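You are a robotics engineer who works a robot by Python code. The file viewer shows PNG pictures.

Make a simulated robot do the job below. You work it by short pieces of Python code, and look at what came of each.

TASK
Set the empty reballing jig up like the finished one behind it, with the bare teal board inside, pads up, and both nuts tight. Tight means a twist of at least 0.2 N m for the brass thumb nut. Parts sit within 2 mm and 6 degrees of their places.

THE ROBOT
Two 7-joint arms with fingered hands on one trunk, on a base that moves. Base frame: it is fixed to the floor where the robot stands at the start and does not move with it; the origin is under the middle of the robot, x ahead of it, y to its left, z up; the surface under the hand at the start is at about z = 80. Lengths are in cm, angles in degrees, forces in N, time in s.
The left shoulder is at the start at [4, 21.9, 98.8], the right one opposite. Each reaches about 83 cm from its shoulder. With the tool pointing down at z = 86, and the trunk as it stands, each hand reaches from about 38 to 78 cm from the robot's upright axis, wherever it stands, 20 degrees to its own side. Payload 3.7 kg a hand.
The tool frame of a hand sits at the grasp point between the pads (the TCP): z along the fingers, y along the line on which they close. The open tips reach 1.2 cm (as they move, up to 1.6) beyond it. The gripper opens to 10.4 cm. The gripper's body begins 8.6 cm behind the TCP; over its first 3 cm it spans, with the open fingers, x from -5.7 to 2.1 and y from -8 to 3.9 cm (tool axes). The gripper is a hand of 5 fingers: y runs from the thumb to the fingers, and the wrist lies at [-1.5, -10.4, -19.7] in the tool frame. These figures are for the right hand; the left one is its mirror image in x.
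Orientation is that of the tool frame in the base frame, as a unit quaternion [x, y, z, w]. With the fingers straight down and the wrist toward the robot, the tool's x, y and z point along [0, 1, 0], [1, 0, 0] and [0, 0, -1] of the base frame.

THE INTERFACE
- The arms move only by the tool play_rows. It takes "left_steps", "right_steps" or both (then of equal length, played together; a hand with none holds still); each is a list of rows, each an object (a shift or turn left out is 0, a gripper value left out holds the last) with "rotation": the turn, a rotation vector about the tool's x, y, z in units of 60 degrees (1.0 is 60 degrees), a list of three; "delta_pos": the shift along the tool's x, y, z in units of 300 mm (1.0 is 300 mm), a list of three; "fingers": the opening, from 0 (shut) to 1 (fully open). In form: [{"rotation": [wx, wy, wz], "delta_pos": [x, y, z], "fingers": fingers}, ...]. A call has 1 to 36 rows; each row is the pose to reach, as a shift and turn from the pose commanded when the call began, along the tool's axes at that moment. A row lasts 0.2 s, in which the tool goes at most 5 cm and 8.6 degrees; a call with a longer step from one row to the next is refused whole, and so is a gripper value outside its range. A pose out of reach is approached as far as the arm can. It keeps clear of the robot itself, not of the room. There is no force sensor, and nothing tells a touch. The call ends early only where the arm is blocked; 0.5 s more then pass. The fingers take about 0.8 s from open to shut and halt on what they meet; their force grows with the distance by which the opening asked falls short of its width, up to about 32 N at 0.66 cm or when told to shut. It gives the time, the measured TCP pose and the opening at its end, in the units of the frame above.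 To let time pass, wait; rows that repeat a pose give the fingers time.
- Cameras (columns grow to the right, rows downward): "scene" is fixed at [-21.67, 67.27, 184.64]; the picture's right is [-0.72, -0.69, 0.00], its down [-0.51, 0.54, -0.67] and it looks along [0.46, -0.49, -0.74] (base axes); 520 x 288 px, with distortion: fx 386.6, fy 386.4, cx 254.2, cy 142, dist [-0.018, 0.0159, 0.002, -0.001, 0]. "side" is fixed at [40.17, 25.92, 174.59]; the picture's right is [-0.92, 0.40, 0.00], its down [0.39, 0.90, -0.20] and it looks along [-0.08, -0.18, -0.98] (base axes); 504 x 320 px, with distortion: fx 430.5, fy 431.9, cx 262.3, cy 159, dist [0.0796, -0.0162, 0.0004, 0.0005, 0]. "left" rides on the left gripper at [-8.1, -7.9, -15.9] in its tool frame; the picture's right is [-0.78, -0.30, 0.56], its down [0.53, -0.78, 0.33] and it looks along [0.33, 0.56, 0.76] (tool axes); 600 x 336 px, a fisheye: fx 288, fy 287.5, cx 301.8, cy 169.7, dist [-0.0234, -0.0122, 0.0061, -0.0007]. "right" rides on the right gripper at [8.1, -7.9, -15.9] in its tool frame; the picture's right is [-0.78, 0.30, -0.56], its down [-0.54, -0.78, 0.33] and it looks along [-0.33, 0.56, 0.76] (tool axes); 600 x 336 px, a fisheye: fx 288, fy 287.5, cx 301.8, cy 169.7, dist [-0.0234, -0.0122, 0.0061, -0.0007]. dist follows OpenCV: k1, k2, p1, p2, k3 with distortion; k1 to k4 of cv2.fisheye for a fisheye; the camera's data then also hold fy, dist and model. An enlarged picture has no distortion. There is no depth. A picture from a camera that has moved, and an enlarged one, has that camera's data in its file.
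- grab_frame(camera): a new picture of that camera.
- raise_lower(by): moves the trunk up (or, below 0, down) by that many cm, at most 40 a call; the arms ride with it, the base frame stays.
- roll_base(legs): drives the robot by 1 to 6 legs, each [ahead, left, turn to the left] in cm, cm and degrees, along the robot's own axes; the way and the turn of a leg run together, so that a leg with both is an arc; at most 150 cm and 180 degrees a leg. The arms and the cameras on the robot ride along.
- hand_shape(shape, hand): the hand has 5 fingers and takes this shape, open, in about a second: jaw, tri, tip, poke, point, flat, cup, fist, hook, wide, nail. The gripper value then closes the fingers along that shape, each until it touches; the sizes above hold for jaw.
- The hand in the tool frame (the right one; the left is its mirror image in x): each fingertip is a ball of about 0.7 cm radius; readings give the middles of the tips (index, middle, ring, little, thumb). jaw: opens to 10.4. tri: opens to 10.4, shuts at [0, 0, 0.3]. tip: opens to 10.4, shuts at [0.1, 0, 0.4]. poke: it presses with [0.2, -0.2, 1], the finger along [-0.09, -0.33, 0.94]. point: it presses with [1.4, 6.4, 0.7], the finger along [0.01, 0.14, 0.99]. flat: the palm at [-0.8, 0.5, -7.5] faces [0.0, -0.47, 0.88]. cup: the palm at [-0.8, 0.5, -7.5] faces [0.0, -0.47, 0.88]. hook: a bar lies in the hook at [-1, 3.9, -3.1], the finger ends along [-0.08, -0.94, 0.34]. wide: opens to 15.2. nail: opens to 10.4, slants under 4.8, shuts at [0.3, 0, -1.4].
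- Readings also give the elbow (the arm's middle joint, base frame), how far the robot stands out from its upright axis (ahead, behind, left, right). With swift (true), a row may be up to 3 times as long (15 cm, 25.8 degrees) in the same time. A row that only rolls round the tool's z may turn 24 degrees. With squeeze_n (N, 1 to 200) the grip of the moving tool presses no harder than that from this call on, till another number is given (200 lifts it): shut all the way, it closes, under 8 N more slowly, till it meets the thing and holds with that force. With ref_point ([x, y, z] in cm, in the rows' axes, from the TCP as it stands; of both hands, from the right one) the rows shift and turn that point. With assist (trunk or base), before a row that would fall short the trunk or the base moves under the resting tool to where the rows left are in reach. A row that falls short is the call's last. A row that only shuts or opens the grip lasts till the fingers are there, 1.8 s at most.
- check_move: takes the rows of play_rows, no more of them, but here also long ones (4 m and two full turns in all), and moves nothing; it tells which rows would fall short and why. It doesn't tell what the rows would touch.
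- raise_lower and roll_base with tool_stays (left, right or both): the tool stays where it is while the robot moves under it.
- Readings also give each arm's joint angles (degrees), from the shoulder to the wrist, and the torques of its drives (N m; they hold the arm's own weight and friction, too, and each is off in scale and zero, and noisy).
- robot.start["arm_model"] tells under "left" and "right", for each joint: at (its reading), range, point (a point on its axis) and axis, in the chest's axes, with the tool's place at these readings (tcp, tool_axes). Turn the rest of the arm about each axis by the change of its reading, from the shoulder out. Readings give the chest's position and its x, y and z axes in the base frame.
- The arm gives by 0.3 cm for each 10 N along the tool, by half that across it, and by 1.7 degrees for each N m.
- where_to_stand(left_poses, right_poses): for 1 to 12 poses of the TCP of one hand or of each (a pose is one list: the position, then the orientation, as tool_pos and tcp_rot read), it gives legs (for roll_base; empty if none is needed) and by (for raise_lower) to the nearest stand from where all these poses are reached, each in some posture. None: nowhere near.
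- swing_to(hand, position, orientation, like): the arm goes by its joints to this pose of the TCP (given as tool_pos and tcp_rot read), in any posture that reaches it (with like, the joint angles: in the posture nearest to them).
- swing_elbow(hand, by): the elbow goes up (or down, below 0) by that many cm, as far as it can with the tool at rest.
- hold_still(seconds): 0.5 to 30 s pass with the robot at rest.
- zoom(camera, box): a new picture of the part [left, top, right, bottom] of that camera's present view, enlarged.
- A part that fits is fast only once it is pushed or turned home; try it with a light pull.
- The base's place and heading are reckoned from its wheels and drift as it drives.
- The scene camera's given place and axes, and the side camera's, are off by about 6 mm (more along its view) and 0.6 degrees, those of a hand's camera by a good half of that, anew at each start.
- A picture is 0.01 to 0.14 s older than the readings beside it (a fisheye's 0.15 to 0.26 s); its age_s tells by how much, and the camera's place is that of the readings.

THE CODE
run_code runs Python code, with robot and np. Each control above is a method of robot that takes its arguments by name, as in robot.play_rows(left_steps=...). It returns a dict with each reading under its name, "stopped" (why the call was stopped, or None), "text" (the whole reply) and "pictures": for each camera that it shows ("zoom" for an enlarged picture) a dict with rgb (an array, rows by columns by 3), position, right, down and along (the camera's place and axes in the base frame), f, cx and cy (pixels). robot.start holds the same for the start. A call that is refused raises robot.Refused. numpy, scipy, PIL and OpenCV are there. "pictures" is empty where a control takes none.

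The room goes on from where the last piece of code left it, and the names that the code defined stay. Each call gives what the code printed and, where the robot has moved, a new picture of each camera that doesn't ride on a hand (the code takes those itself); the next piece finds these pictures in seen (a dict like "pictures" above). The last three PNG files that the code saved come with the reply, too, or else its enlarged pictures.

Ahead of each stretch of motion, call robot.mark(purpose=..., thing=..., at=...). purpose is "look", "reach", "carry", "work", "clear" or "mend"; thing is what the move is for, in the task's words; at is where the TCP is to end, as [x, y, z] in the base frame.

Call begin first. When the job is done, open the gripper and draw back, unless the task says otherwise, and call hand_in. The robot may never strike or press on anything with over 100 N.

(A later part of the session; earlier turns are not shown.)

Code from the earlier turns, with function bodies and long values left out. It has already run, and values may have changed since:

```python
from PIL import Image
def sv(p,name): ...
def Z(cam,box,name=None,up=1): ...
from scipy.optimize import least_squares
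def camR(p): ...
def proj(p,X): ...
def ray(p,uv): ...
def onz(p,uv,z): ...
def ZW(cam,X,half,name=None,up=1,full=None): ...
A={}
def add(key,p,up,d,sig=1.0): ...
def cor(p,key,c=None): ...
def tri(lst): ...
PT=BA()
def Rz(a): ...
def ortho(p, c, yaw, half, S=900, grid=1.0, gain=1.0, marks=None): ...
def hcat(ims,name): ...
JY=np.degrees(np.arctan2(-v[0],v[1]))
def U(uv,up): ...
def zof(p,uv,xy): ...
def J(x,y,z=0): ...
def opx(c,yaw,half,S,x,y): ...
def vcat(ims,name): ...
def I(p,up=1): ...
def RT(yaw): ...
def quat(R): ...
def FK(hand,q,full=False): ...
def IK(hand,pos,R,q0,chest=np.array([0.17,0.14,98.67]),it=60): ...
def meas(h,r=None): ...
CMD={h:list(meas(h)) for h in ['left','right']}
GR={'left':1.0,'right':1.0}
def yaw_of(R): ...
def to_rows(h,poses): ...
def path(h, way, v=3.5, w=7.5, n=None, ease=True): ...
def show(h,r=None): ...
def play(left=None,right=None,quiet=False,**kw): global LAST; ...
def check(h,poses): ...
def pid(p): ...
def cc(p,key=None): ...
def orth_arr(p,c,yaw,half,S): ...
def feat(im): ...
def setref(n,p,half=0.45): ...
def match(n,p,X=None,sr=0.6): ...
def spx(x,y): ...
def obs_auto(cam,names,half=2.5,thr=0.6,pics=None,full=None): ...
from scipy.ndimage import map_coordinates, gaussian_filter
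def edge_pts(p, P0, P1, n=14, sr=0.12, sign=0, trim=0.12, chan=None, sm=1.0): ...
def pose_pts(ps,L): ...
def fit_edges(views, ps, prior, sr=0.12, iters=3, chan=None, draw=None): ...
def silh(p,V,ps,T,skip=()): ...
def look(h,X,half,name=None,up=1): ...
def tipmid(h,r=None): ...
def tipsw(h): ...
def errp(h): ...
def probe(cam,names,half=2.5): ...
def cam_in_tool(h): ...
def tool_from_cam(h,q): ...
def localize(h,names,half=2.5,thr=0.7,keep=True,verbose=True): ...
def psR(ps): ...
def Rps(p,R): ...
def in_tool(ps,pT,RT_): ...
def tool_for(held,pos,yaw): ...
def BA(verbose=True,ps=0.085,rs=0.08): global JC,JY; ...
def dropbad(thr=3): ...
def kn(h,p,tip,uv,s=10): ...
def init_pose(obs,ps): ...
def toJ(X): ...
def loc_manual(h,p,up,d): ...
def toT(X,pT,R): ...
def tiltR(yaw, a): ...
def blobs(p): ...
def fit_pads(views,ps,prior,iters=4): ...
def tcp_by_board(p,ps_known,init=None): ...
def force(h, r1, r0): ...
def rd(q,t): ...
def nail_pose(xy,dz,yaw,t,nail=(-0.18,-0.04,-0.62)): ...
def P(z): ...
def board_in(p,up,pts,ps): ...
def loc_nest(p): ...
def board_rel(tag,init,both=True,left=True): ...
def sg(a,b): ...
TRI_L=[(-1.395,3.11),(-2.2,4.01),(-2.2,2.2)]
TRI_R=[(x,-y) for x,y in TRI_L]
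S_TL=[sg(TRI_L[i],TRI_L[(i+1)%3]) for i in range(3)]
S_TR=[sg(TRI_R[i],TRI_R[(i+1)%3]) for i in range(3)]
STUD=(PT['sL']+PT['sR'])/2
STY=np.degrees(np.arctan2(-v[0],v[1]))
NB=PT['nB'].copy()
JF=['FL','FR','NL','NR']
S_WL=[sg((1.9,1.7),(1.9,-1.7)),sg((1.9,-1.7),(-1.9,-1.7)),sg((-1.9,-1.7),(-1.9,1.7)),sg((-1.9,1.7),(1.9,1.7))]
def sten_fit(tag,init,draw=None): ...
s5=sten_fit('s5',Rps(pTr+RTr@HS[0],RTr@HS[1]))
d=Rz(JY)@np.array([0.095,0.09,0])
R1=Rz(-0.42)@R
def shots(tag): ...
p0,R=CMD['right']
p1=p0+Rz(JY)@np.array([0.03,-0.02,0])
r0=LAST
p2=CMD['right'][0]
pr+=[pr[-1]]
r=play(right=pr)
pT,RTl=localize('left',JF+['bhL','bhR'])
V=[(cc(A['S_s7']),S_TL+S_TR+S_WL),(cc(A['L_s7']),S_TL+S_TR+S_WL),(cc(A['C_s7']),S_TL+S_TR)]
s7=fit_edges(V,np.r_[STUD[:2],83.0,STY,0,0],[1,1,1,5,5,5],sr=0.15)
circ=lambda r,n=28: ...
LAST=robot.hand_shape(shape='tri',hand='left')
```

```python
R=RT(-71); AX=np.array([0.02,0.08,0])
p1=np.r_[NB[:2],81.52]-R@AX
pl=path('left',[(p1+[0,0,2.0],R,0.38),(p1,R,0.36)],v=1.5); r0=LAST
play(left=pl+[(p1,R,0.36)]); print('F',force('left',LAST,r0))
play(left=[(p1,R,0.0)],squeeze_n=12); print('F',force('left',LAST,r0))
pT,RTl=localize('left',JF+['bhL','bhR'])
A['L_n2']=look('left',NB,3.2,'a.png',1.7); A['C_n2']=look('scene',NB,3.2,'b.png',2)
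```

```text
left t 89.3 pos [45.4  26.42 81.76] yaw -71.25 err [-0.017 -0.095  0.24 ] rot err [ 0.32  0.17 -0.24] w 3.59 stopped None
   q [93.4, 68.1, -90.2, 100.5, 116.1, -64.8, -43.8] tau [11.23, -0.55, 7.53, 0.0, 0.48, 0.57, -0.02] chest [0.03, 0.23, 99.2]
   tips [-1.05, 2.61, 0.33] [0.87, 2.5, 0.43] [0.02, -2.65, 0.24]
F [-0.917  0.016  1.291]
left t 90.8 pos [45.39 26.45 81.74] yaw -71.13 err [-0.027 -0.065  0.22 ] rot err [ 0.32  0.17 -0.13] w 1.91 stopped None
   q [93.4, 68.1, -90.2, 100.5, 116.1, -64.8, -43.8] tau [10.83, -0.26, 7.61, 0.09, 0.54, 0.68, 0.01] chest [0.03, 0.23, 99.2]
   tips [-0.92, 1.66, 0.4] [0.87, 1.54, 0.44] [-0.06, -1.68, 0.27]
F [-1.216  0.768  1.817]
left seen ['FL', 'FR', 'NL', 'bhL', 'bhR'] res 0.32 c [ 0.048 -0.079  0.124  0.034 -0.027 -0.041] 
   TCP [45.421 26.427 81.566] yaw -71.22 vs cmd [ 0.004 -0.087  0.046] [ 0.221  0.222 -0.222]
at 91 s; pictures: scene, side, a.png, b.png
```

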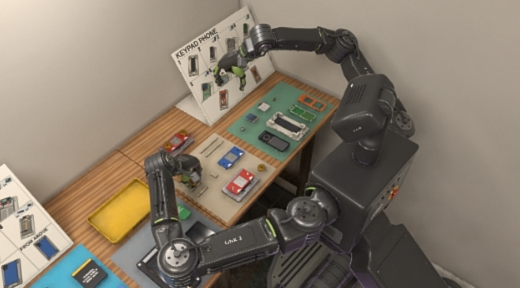

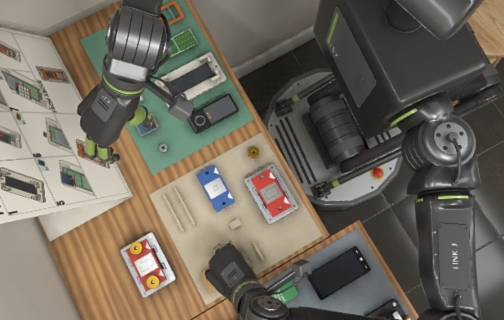

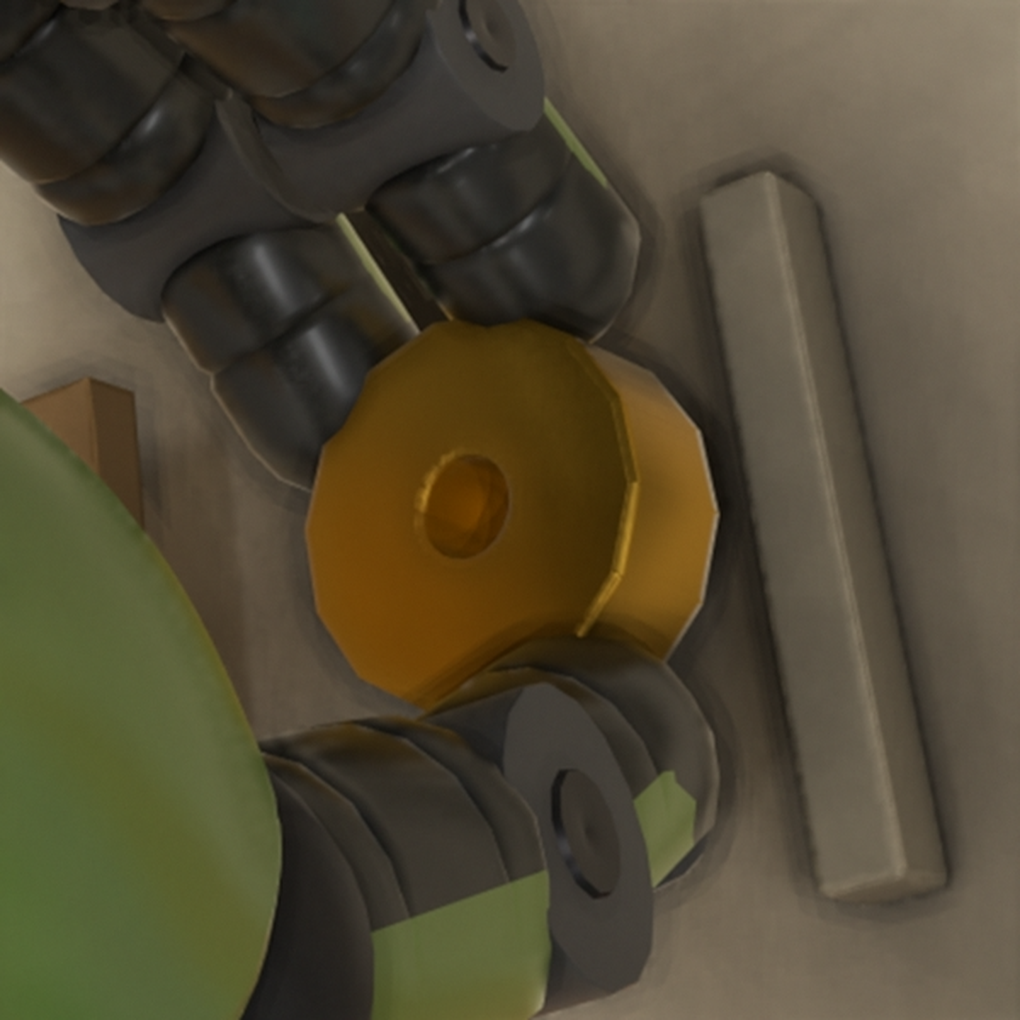

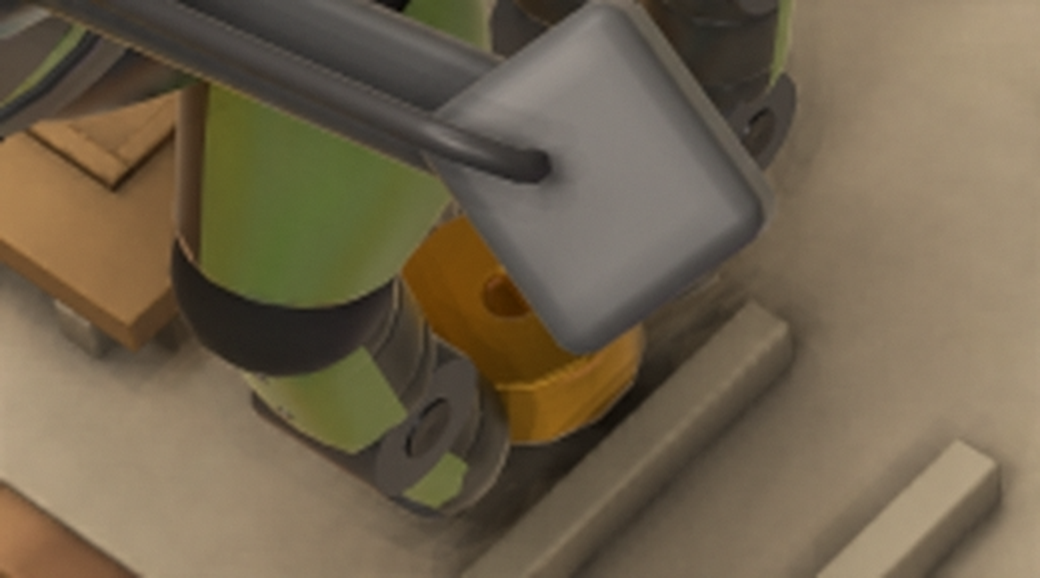

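```python
Xn=onz(cc(A['L_n2']),U((465,505),1.7),PT['nB'][2]); NT=toT(Xn,pT,RTl); print(Xn,NT)
ortho(cc(A['L_n2']),Xn,0,2.0,700,marks=[circ(1.28),circ(0.37)]).save('c.png')
NH=1.44
Y0=-60; R=RT(Y0)
ph=PT['sL']+[0,0,NH+0.45]-R@NT; print(ph)
CMD['left'][0]=pT.copy()
p0,R0=CMD['left']
robot.mark(purpose='carry',thing='first brass thumb nut onto the left stud',at=ph.tolist())
pl=path('left',[(p0+[-0.1,0,2.2],R0,0),([40,23.5,87],RT(-66),0),(ph+[0.8,0.4,1.0],R,0),(ph,R,0)],v=2.2); pl+=[pl[-1]]
check('left',pl+[(ph,RT(y),0) for y in range(-75,-271,-15)])
```

```text
[45.378 26.43  81.709] [-0.041 -0.017 -0.142]
[32.779 20.07  85.673]
left hand would fall short: row 24, 25 (row 24: joint 4 at its end (1 is at the shoulder); short by 0.2 cm and 141.0 degrees; another posture of the arm reaches the last pose; with assist the robot looks for a place from which the rows are in reach)
left fingertips at the last pose, as now bent (base frame): [[33.6, 21.7, 85.3], [31.8, 21.8, 85.3], [30.2, 19.4, 91.5], [29.1, 19.3, 92.1], [32.7, 18.4, 85.3]]
at 91 s; pictures: scene, side, c.png
```

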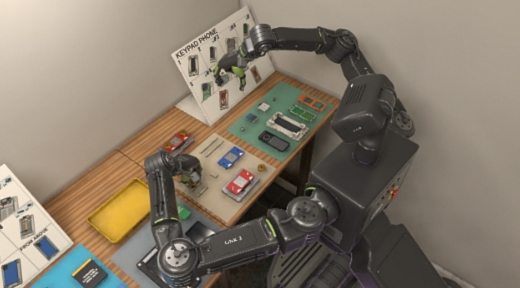

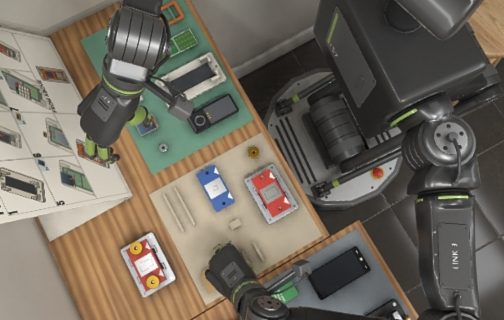

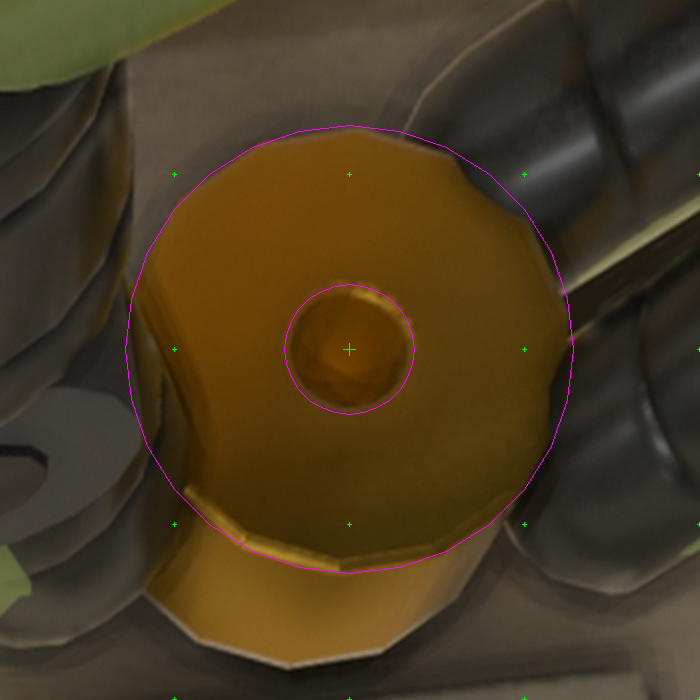

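```python
r=play(left=pl); print([l for l in r['text'].split('\n') if 'allow' in l],r['left_elbow'])
pT,RTl=localize('left',JF+['bhL','bhR']); localize('right',JF+['bhL','bhR','ftL','ftR','fNL','fNR'])
Xn=pT+RTl@NT
A['L_n3']=look('left',Xn-[0,0,1],3.2,'a.png',1.7); A['R_n3']=look('right',Xn-[0,0,1],3.2,'b.png',1.7); A['C_n3']=look('scene',Xn-[0,0,1],3.2,'c.png',2)
print(Xn-PT['sL'])
```

```text
left t 93.4 pos [32.6  20.13 85.85] yaw -60.20 err [-0.179  0.06   0.177] rot err [ 0.36 -0.02 -0.2 ] w 1.73 stopped None
   q [100.3, 80.3, -86.4, 136.2, 103.3, -61.6, -3.8] tau [7.11, -1.75, 6.16, -1.15, 0.1, 0.88, 0.02] chest [0.03, 0.12, 99.71]
   tips [-0.92, 1.66, 0.4] [0.87, 1.54, 0.44] [-0.06, -1.68, 0.27]
["left joints allow a turn about the tool's z of: [190.0, -20.0]"] [11.12, 52.75, 101.16]
left seen ['NL', 'NR', 'bhR'] res 0.40 c [-0.012 -0.     0.201 -0.02   0.013 -0.085] 
   TCP [32.727 20.112 85.766] yaw -60.18 vs cmd [-0.052  0.041  0.093] [ 0.248 -0.026 -0.175]
right seen ['FL', 'FR', 'NR', 'bhL', 'bhR', 'ftL', 'ftR', 'fNL', 'fNR'] res 0.35 c [-0.061  0.018 -0.076 -0.033  0.019 -0.04 ] 
   TCP [ 53.18    0.109 101.911] yaw 20.18 vs cmd [ 0.18   0.109 -0.089] [-0.023 -0.118  0.177]
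[-0.052  0.041  1.983]
at 93 s; pictures: scene, side, a.png, b.png, c.png
```

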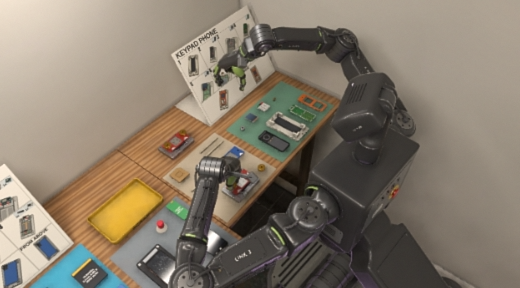

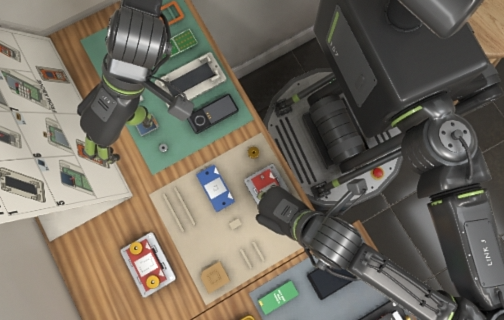

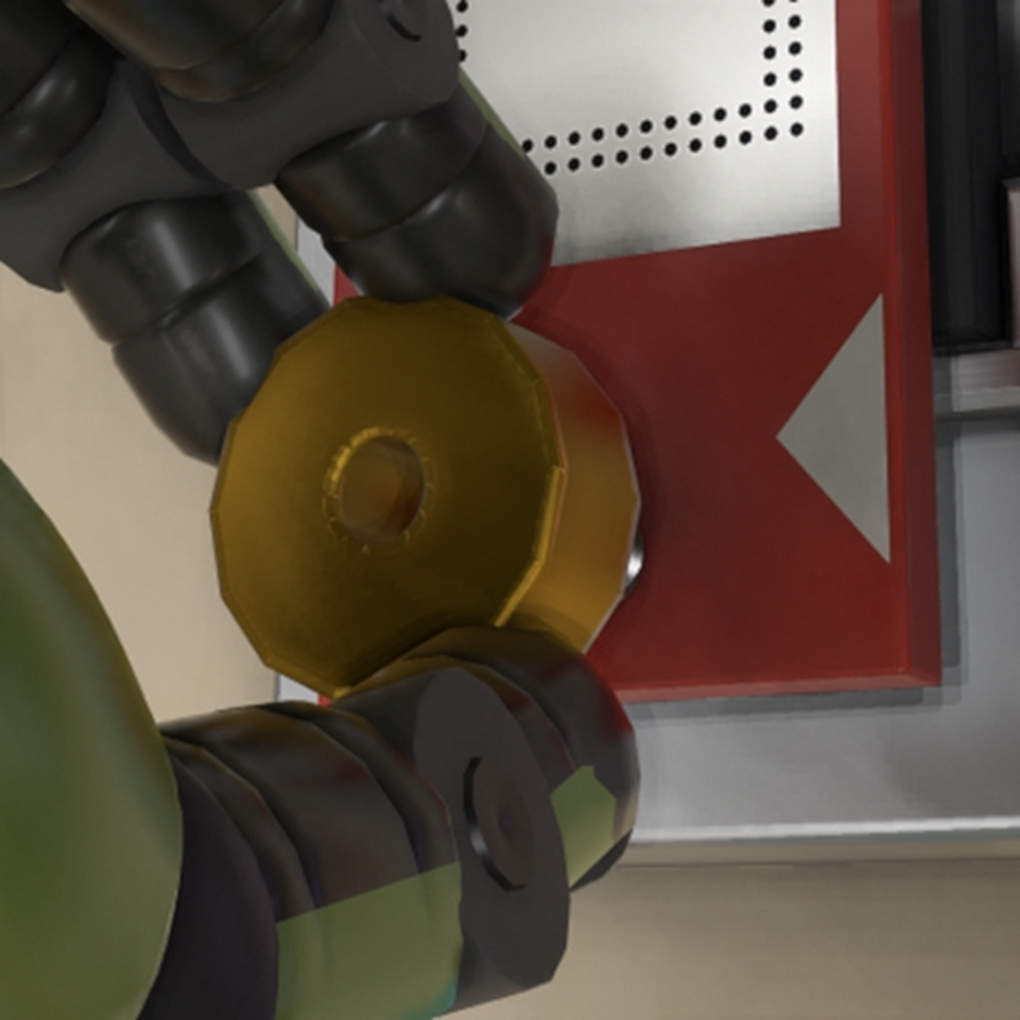

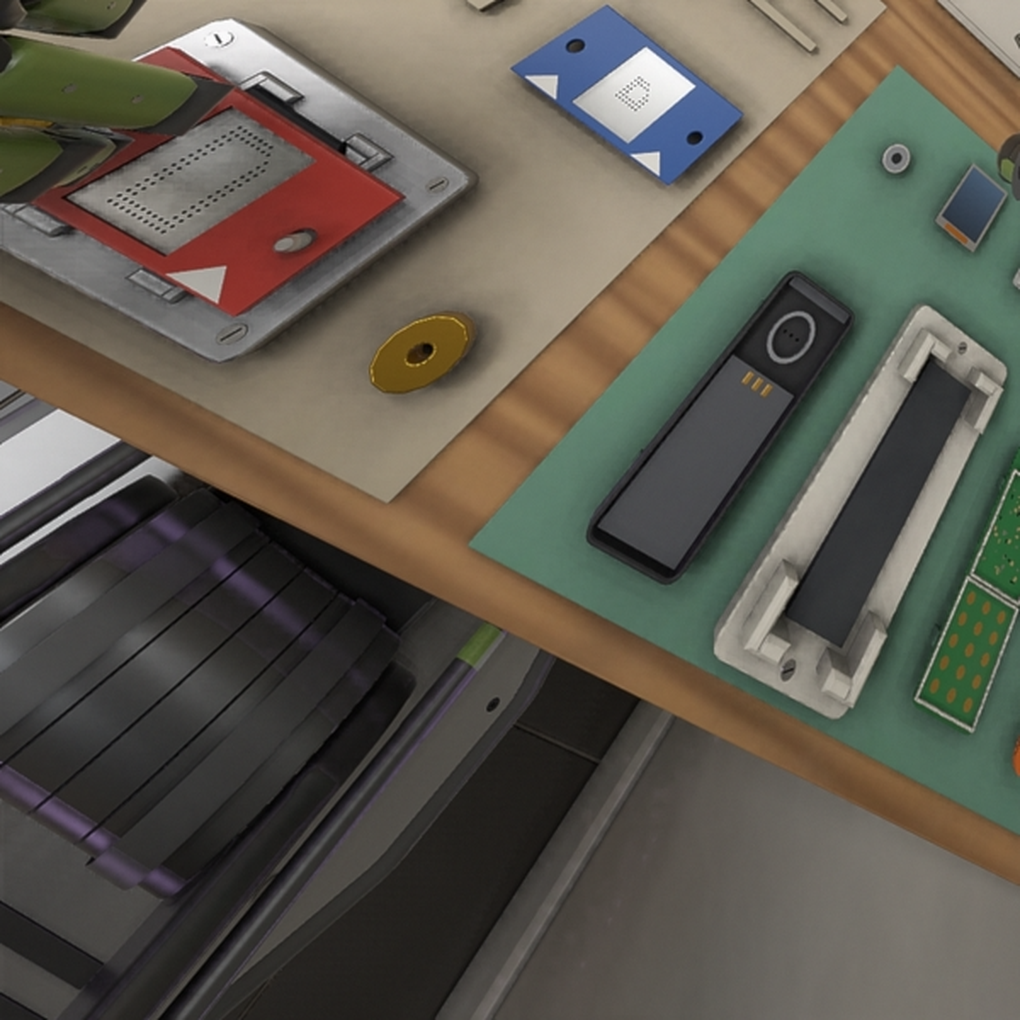

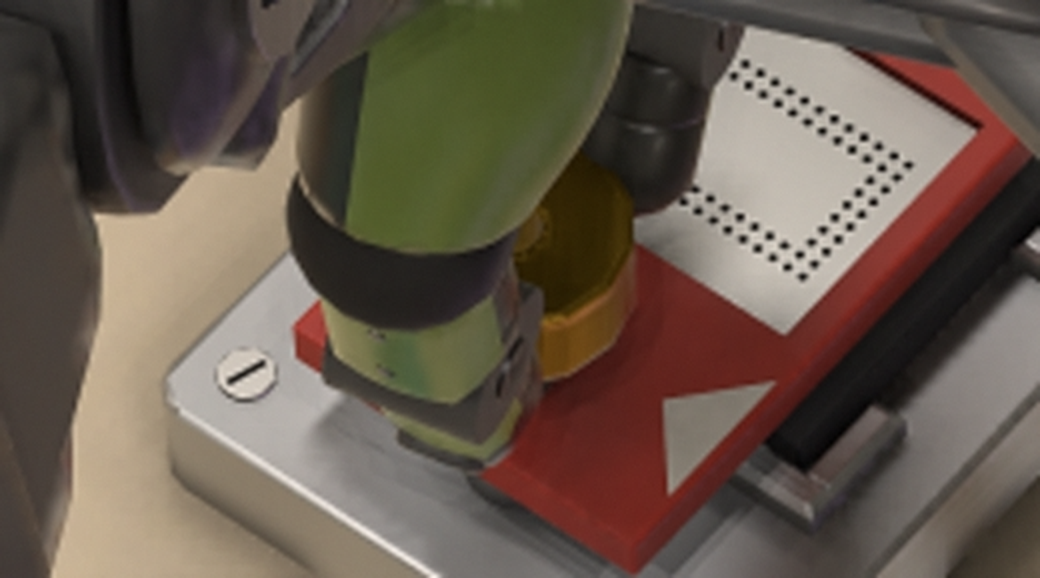

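```python
def nut_vert(k,z,r): a=2*np.pi*k/14; return (r*np.cos(a),r*np.sin(a),z)
def nut_fit(q,up,top,bot,hole,ps,free_dims=False,dims=(1.275,1.0),prior=(9,9,9,50,9,9)):
    ps=np.array(ps,float)
    # vertex numbers from the nearest angle
    def idx(uv,z,ps):
        X=onz(q,U(uv,up),ps[2]+z)-ps[:3]; return np.degrees(np.arctan2(X[1],X[0]))
    ang=[idx(uv,-0.03,ps) for uv in top]+[idx(uv,-dims[1],ps) for uv in bot]
    ph_=np.degrees(np.angle(np.mean(np.exp(14j*np.radians(ang)))))/14; ps[3]=ph_
    ks=[int(round((a-ph_)/(360/14))) for a in ang]
    def res(v):
        r_,t_=(v[6],v[7]) if free_dims else dims
        L=[nut_vert(k,-0.03 if i<len(top) else -t_,r_) for i,k in enumerate(ks)]+[(0,0,-0.02)]
        return np.r_[(proj(q,pose_pts(v[:6],L))-np.array([U(uv,up) for uv in list(top)+list(bot)+[hole]])).ravel(),(v[:6]-ps)/np.array(prior)]
    s=least_squares(res,np.r_[ps,dims] if free_dims else ps); print('nut',s.x,'res',np.abs(s.fun[:-6]).max()); return s.x
n2=nut_fit(cc(A['L_n2']),1.7,[(307,528),(316,617),(355,686),(322,449)],[(716,514),(700,604),(699,428),(655,373)],(465,505),np.r_[onz(cc(A['L_n2']),U((465,505),1.7),PT['nB'][2]),0,0,0],True,prior=(9,9,.001,50,.01,.01))
ND=tuple(n2[6:])
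PT['jtL']=pose_pts(s7,[(*TRI_L[0],0)])[0]; PT['jtR']=pose_pts(s7,[(*TRI_R[0],0)])[0]; PT['jwNL']=pose_pts(s7,[(-1.9,1.7,0)])[0]; PT['jwNR']=pose_pts(s7,[(-1.9,-1.7,0)])[0]
for n in ['jtL','jtR']: setref(n,A['S_s7'],0.45)
pT,RTl=localize('left',JF+['bhL','bhR','jtL','jtR'],keep=False)
n3=nut_fit(cc(A['L_n3']),1.7,[(211,513),(221,596),(265,665),(230,428)],[(640,500),(623,590),(621,416),(572,355)],(380,488),np.r_[pT+RTl@NT,0,0,0],dims=ND)
print('top rel stud',n3[:3]-PT['sL'],'hub bottom rel stud',pose_pts(n3,[(0,0,-NH)])[0]-PT['sL'],'in tool',toT(n3[:3],pT,RTl),'axis',psR(n3)[:,2])
hcat([ortho(cc(A[k]),n3[:3],0,2.0,700,marks=[circ(1.28),circ(0.37)]) for k in ('L_n3','C_n3')],'a.png')
```

```text
nut [45.382 26.453 81.709 -2.958  0.     0.     1.3    0.986] res 3.141877598272913
left seen ['NL', 'NR', 'bhR', 'jtL', 'jtR'] res 0.46 c [-0.028 -0.004  0.179 -0.005 -0.007 -0.125] 
   TCP [32.724 20.122 85.789] yaw -60.20 vs cmd [-0.056  0.052  0.117] [ 0.285 -0.018 -0.204]
nut [32.757 20.118 85.781  9.449  4.414 -0.852] res 1.537159423067294
top rel stud [0.022 0.053 1.856] hub bottom rel stud [0.025 0.166 0.42 ] in tool [0.027 0.021 0.009] axis [-0.002 -0.078  0.997]
at 93 s; pictures: a.png
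```

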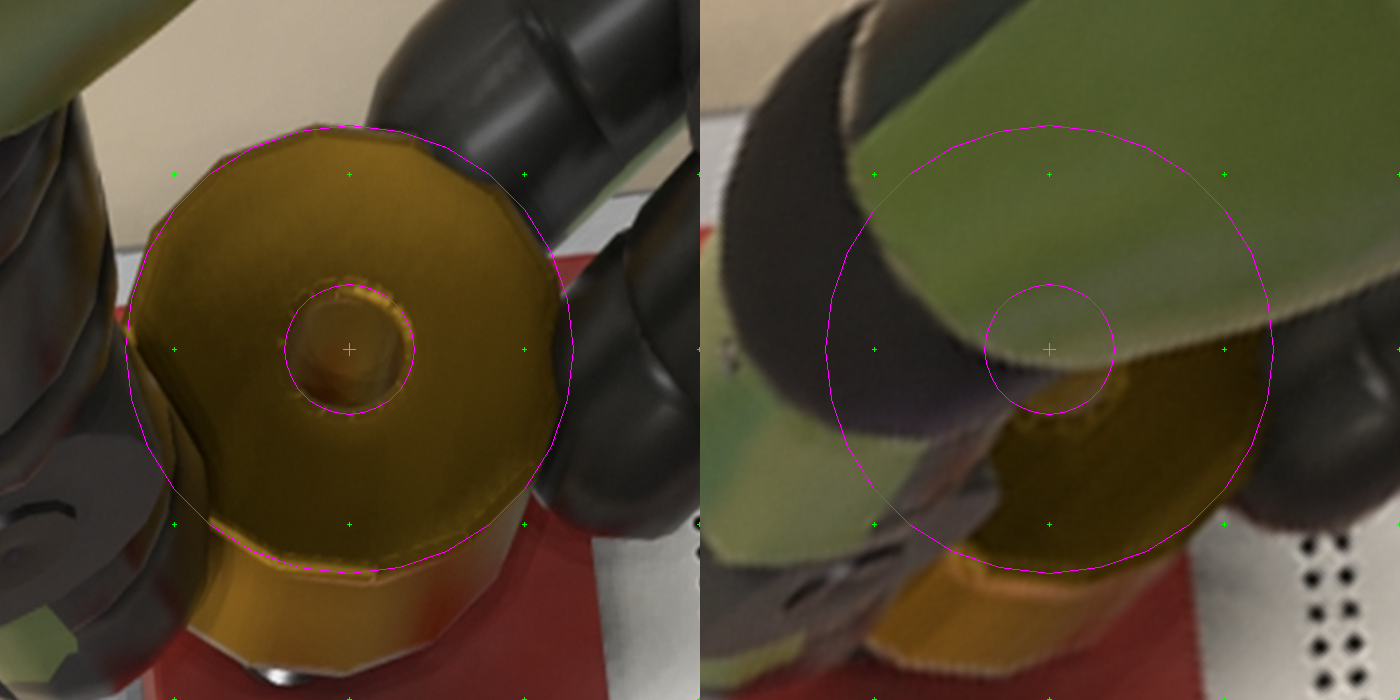

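```python
LAST=robot.hold_still(seconds=0.5); show('left')
pT,RTl=localize('left',JF+['bhL','bhR','jtL','jtR'],keep=False)
Xn=pT+RTl@NT
A['L_n4']=look('left',Xn-[0,0,1],3.2); A['C_n4']=look('scene',Xn-[0,0,1],3.2)
def tool_ortho(p,c=None,half=2.0,S=700,marks=None):
    q=cor(p,'left'); pp,RR=tool_from_cam('left',p); q=dict(q)
    M=np.array([[0,1,0],[1,0,0],[0,0,-1.]])@RR.T
    q['position']=M@(q['position']-pp); q['right'],q['down'],q['along']=camR(q)@M.T
    c=NT if c is None else c
    return ortho(q,[c[1],c[0],-c[2]],0,half,S,marks=marks,gain=1.3)
a,b=tool_ortho(A['L_n2']),tool_ortho(A['L_n4'])
ga,gb=[np.array(x.convert('L')) for x in (a,b)]
ed=lambda g:np.clip(np.hypot(*np.gradient(gaussian_filter(g.astype(float),1.5)))*60,0,255).astype(np.uint8)
hcat([a,b,Image.fromarray(np.dstack([ed(ga),ed(gb),ed(gb)]))],'a.png')
hcat([ortho(cc(A[k]),Xn,0,2.0,700,marks=[circ(1.28),circ(0.37)]) for k in ('L_n4','C_n4')],'b.png')
print(Xn-PT['sL'])
```

```text
left t 93.9 pos [32.61 20.13 85.87] yaw -60.20 err [-0.169  0.06   0.197] rot err [ 0.36 -0.02 -0.2 ] w 1.73 stopped None
   q [100.3, 80.2, -86.4, 136.2, 103.3, -61.6, -3.9] tau [6.85, -1.47, 6.19, -1.31, 0.1, 0.85, -0.04] chest [0.03, 0.12, 99.71]
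   tips [-0.92, 1.66, 0.4] [0.87, 1.54, 0.44] [-0.06, -1.68, 0.27]
left seen ['NL', 'NR', 'bhR', 'jtL', 'jtR'] res 0.36 c [ 0.026 -0.036  0.185 -0.021 -0.014 -0.069] 
   TCP [32.697 20.069 85.786] yaw -60.20 vs cmd [-0.082 -0.001  0.114] [ 0.227 -0.007 -0.197]
[-0.082 -0.002  2.003]
at 94 s; pictures: scene, side, b.png
```

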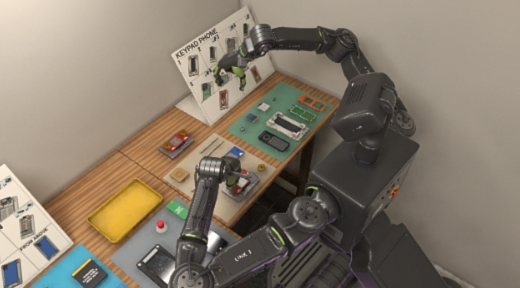

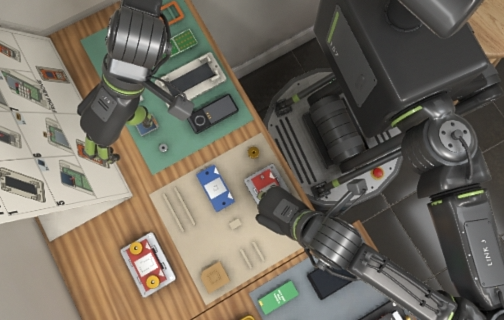

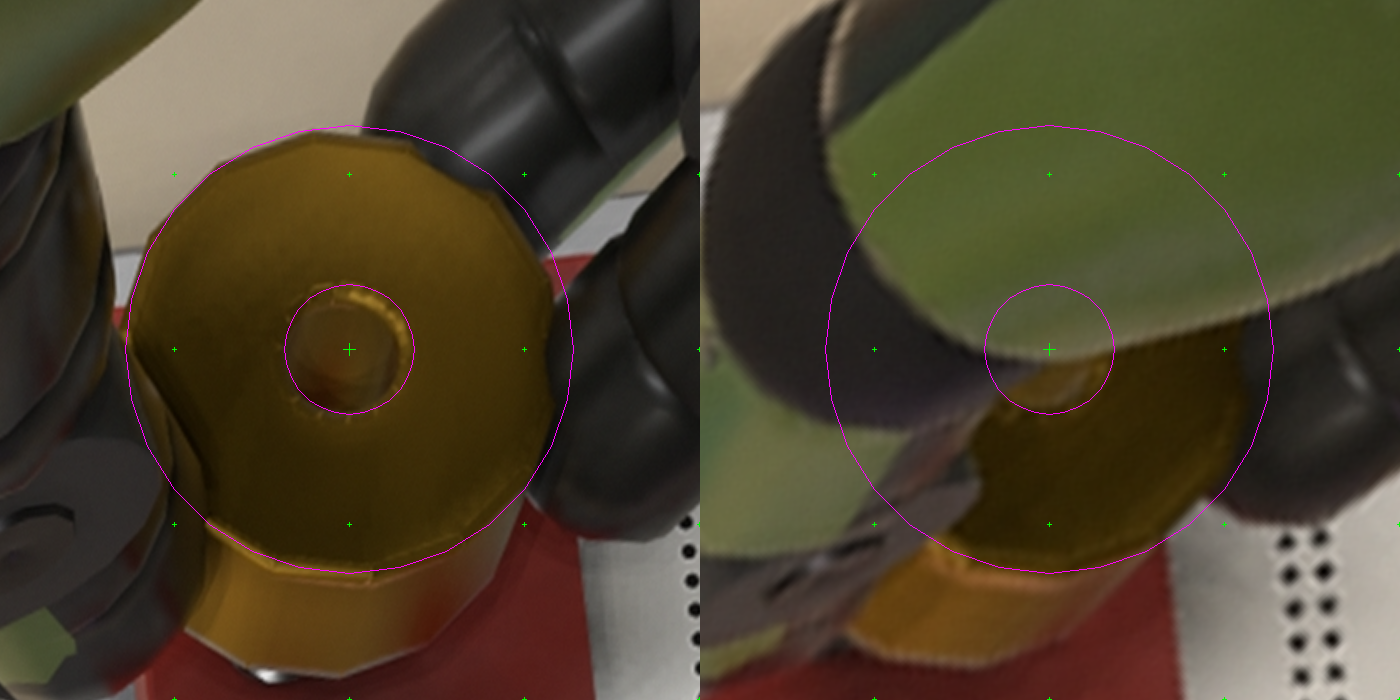

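View /workdir/runs/start0/a.png

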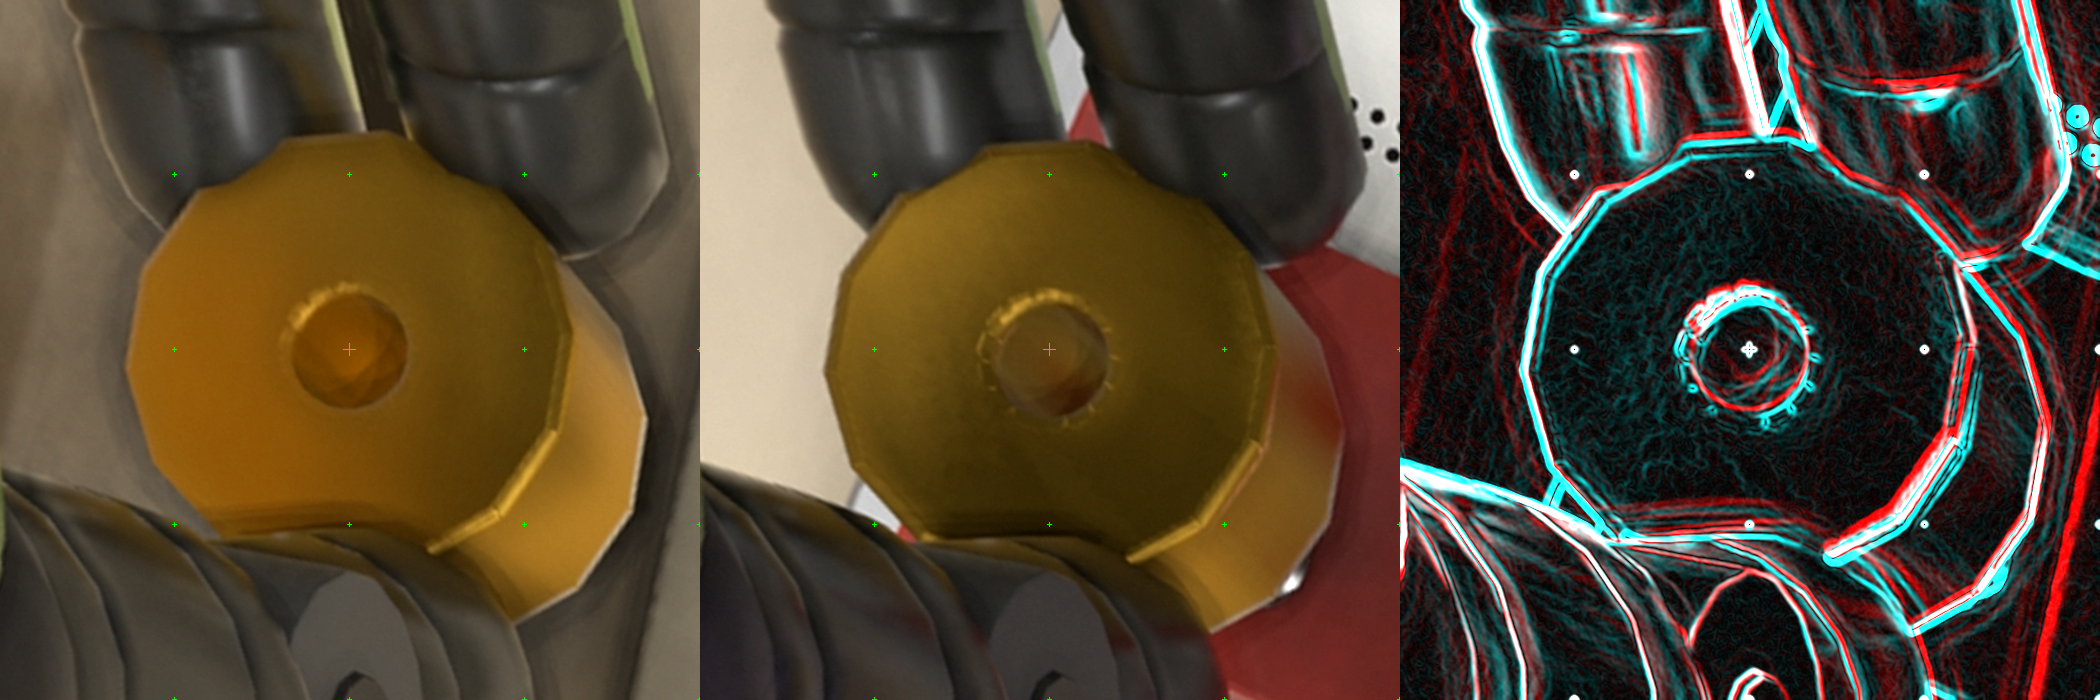

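```python
NT=np.array([-0.045,-0.06,-0.14])
p0,R=CMD['left']; p1=p0+[0.125,-0.04,0]; r0=LAST
robot.mark(purpose='carry',thing='first brass thumb nut onto the left stud',at=(p1-[0,0,0.85]).tolist())
play(left=[(p1-[0,0,z],R,0.0) for z in (0.15,0.4,0.65,0.85,0.85,0.85)]); print('F',force('left',LAST,r0))
LF=JF+['bhL','bhR','jtL','jtR']
pT,RTl=localize('left',LF,keep=False); Xn=pT+RTl@NT; print('nut top - stud',Xn-PT['sL'])
A['L_n5']=look('left',Xn-[0,0,1],3.2); A['C_n5']=look('scene',Xn-[0,0,1],3.2)
def cmp(k1,k2,name):
    a,b=tool_ortho(A[k1],S=600),tool_ortho(A[k2],S=600); ga,gb=[np.array(x.convert('L')) for x in (a,b)]
    hcat([b,Image.fromarray(np.dstack([ed(ga),ed(gb),ed(gb)]))],name)
cmp('L_n4','L_n5','n5a.png')
hcat([ortho(cc(A[k]),np.r_[PT['sL'][:2],Xn[2]],0,2.0,600,marks=[circ(1.28),circ(0.37)]) for k in ('L_n5','C_n5')],'n5b.png')
```

```text
left t 95.4 pos [32.92 20.08 85.21] yaw -60.20 err [0.016 0.05  0.387] rot err [ 0.28 -0.16 -0.2 ] w 1.74 stopped None
   q [99.2, 80.0, -86.9, 136.1, 102.0, -60.5, -3.9] tau [5.32, -2.3, 4.28, -0.2, 0.2, 0.33, 0.02] chest [0.0, 0.12, 99.71]
   tips [-0.87, 1.39, 0.42] [0.87, 1.54, 0.44] [0.0, -1.59, 0.3]
F [0.8   1.053 5.77 ]
left seen ['NR', 'bhR', 'jtL', 'jtR'] res 0.41 c [-0.061 -0.016  0.124  0.01   0.01  -0.038] 
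   TCP [32.951 19.98  85.164] yaw -60.14 vs cmd [ 0.046 -0.05   0.341] [ 0.16  -0.192 -0.136]
nut top - stud [ 0.146 -0.055  1.379]
at 95 s; pictures: scene, side, n5a.png, n5b.png
```

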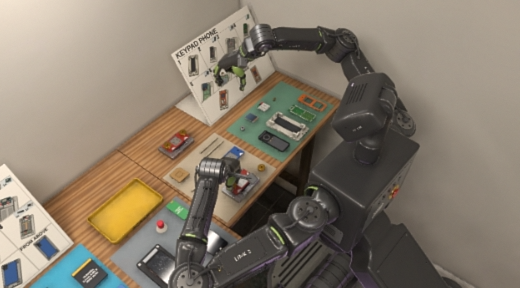

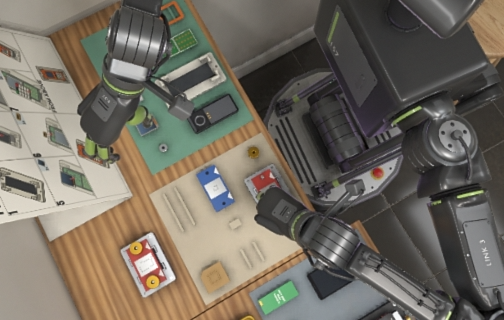

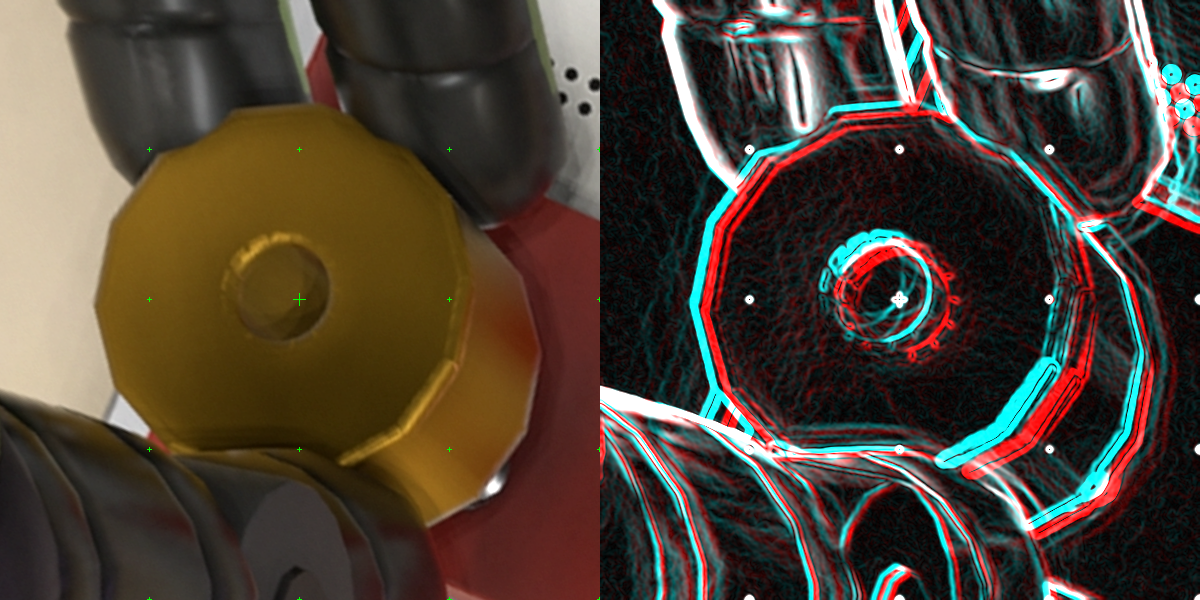

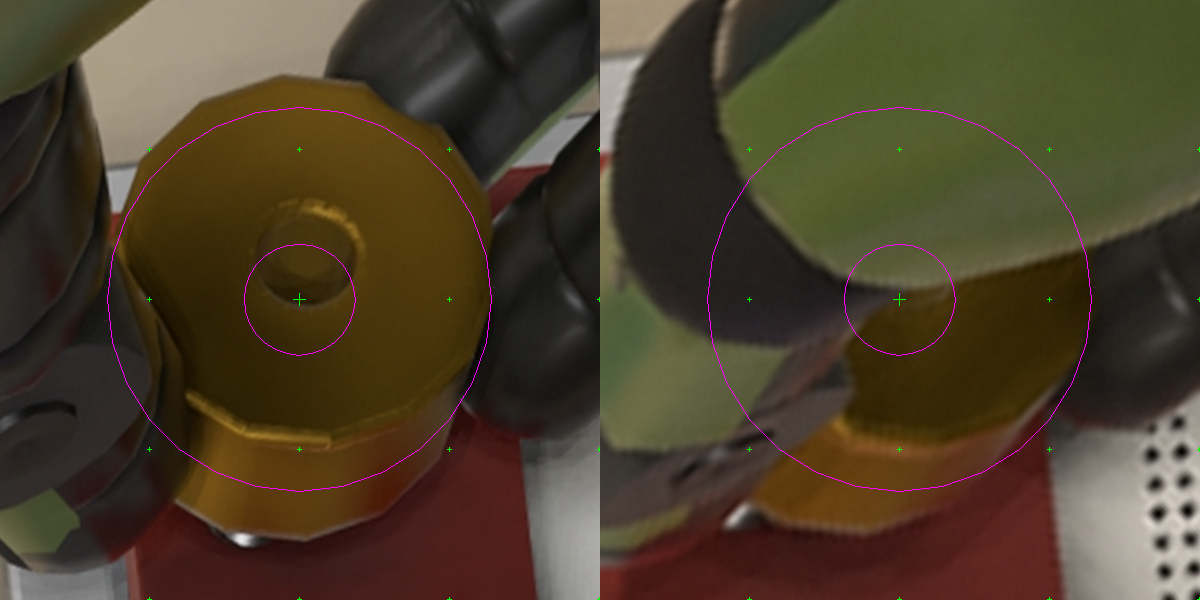

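```python
p0,R=CMD['left']; p1=p0+[-0.1,0.04,0.52]
robot.mark(purpose='mend',thing='first brass thumb nut onto the left stud',at=p1.tolist())
play(left=[(p0+[0,0,0.4],R,0.0),(p1,R,0.0),(p1,R,0.0),(p1,R,0.0)]); print('F',force('left',LAST,r0))
def nut_look(tag,ref,stud):
    global pT,RTl,Xn
    pT,RTl=localize('left',LF,keep=False); Xn=pT+RTl@NT; print('nut top - stud',Xn-PT[stud])
    A['L_'+tag]=look('left',Xn-[0,0,0.5],3.0); A['C_'+tag]=look('scene',Xn-[0,0,1],3.2)
    cmp('L_'+ref,'L_'+tag,tag+'a.png')
    hcat([ortho(cc(A[k+tag]),np.r_[PT[stud][:2],Xn[2]],0,2.0,600,marks=[circ(1.28),circ(0.37)]) for k in ('L_','C_')],tag+'b.png')
nut_look('n6','n4','sL')
```

```text
left t 96.3 pos [32.88 20.22 85.34] yaw -60.20 err [ 0.076  0.15  -0.003] rot err [ 0.36 -0.02 -0.2 ] w 1.7 stopped None
   q [99.4, 80.2, -86.5, 136.1, 102.5, -61.0, -4.0] tau [7.38, -1.82, 6.17, -0.87, -0.02, 0.85, 0.04] chest [0.02, 0.12, 99.71]
   tips [-0.87, 1.39, 0.42] [0.91, 1.43, 0.39] [-0.11, -1.65, 0.27]
F [-0.07  -0.318 -0.606]
left seen ['NR', 'bhR', 'jtL', 'jtR'] res 0.42 c [-0.048 -0.03   0.094  0.023 -0.028 -0.035] 
   TCP [32.898 20.093 85.304] yaw -60.24 vs cmd [ 0.094  0.023 -0.039] [ 0.223 -0.053 -0.237]
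nut top - stud [0.094 0.058 1.519]
at 96 s; pictures: scene, side, n6a.png, n6b.png
```

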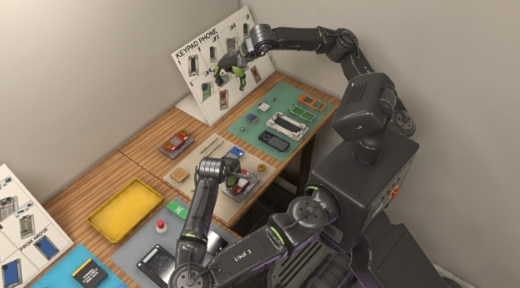

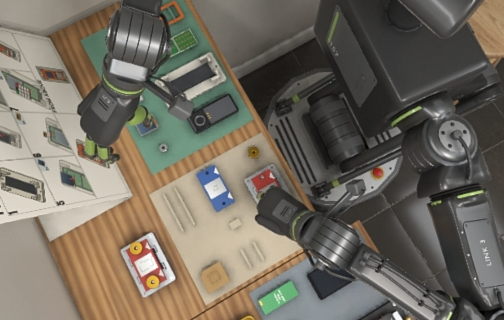

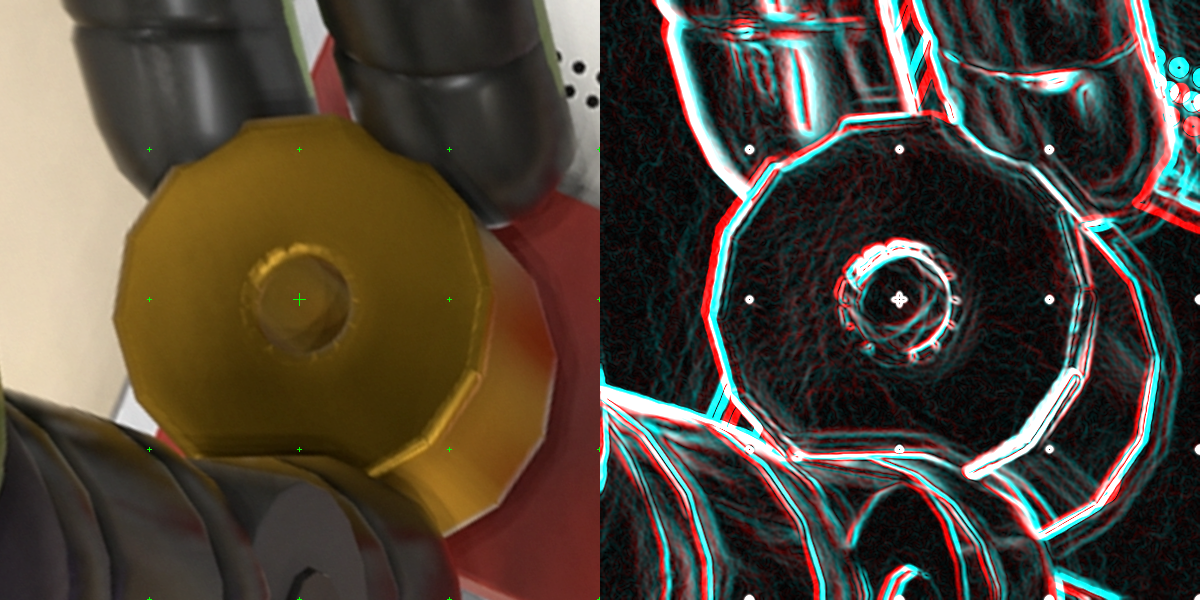

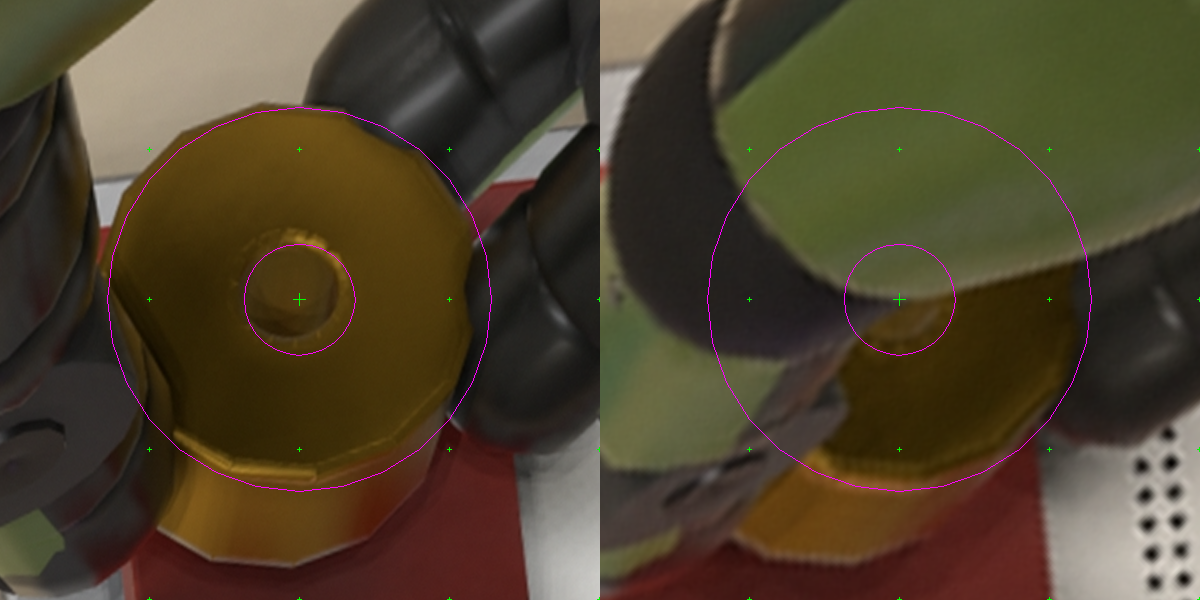

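```python
p0,R=CMD['left']; p1=p0+[-0.085,-0.04,0]
play(left=[(p1-[0,0,z],R,0.0) for z in (0.05,0.2,0.36,0.36,0.36)]); print('F',force('left',LAST,r0))
nut_look('n7','n4','sL')
```

```text
left t 97.4 pos [32.65 20.07 85.03] yaw -60.20 err [-0.069  0.04   0.047] rot err [ 0.36 -0.02 -0.2 ] w 1.71 stopped None
   q [98.9, 80.5, -86.8, 136.5, 102.0, -60.5, -4.1] tau [6.83, -0.51, 6.05, -0.8, 0.09, 0.67, -0.03] chest [0.03, 0.12, 99.71]
   tips [-0.87, 1.39, 0.42] [0.91, 1.43, 0.39] [-0.11, -1.65, 0.27]
F [ 0.585 -0.761 -0.033]
left seen ['NL', 'NR', 'bhR', 'jtL', 'jtR'] res 0.42 c [ 0.071 -0.027  0.038 -0.037 -0.039 -0.177] 
   TCP [32.742 20.056 85.033] yaw -60.21 vs cmd [0.022 0.025 0.051] [ 0.23  -0.02  -0.208]
nut top - stud [-0.063  0.02   1.248]
at 97 s; pictures: scene, side, n7a.png, n7b.png
```

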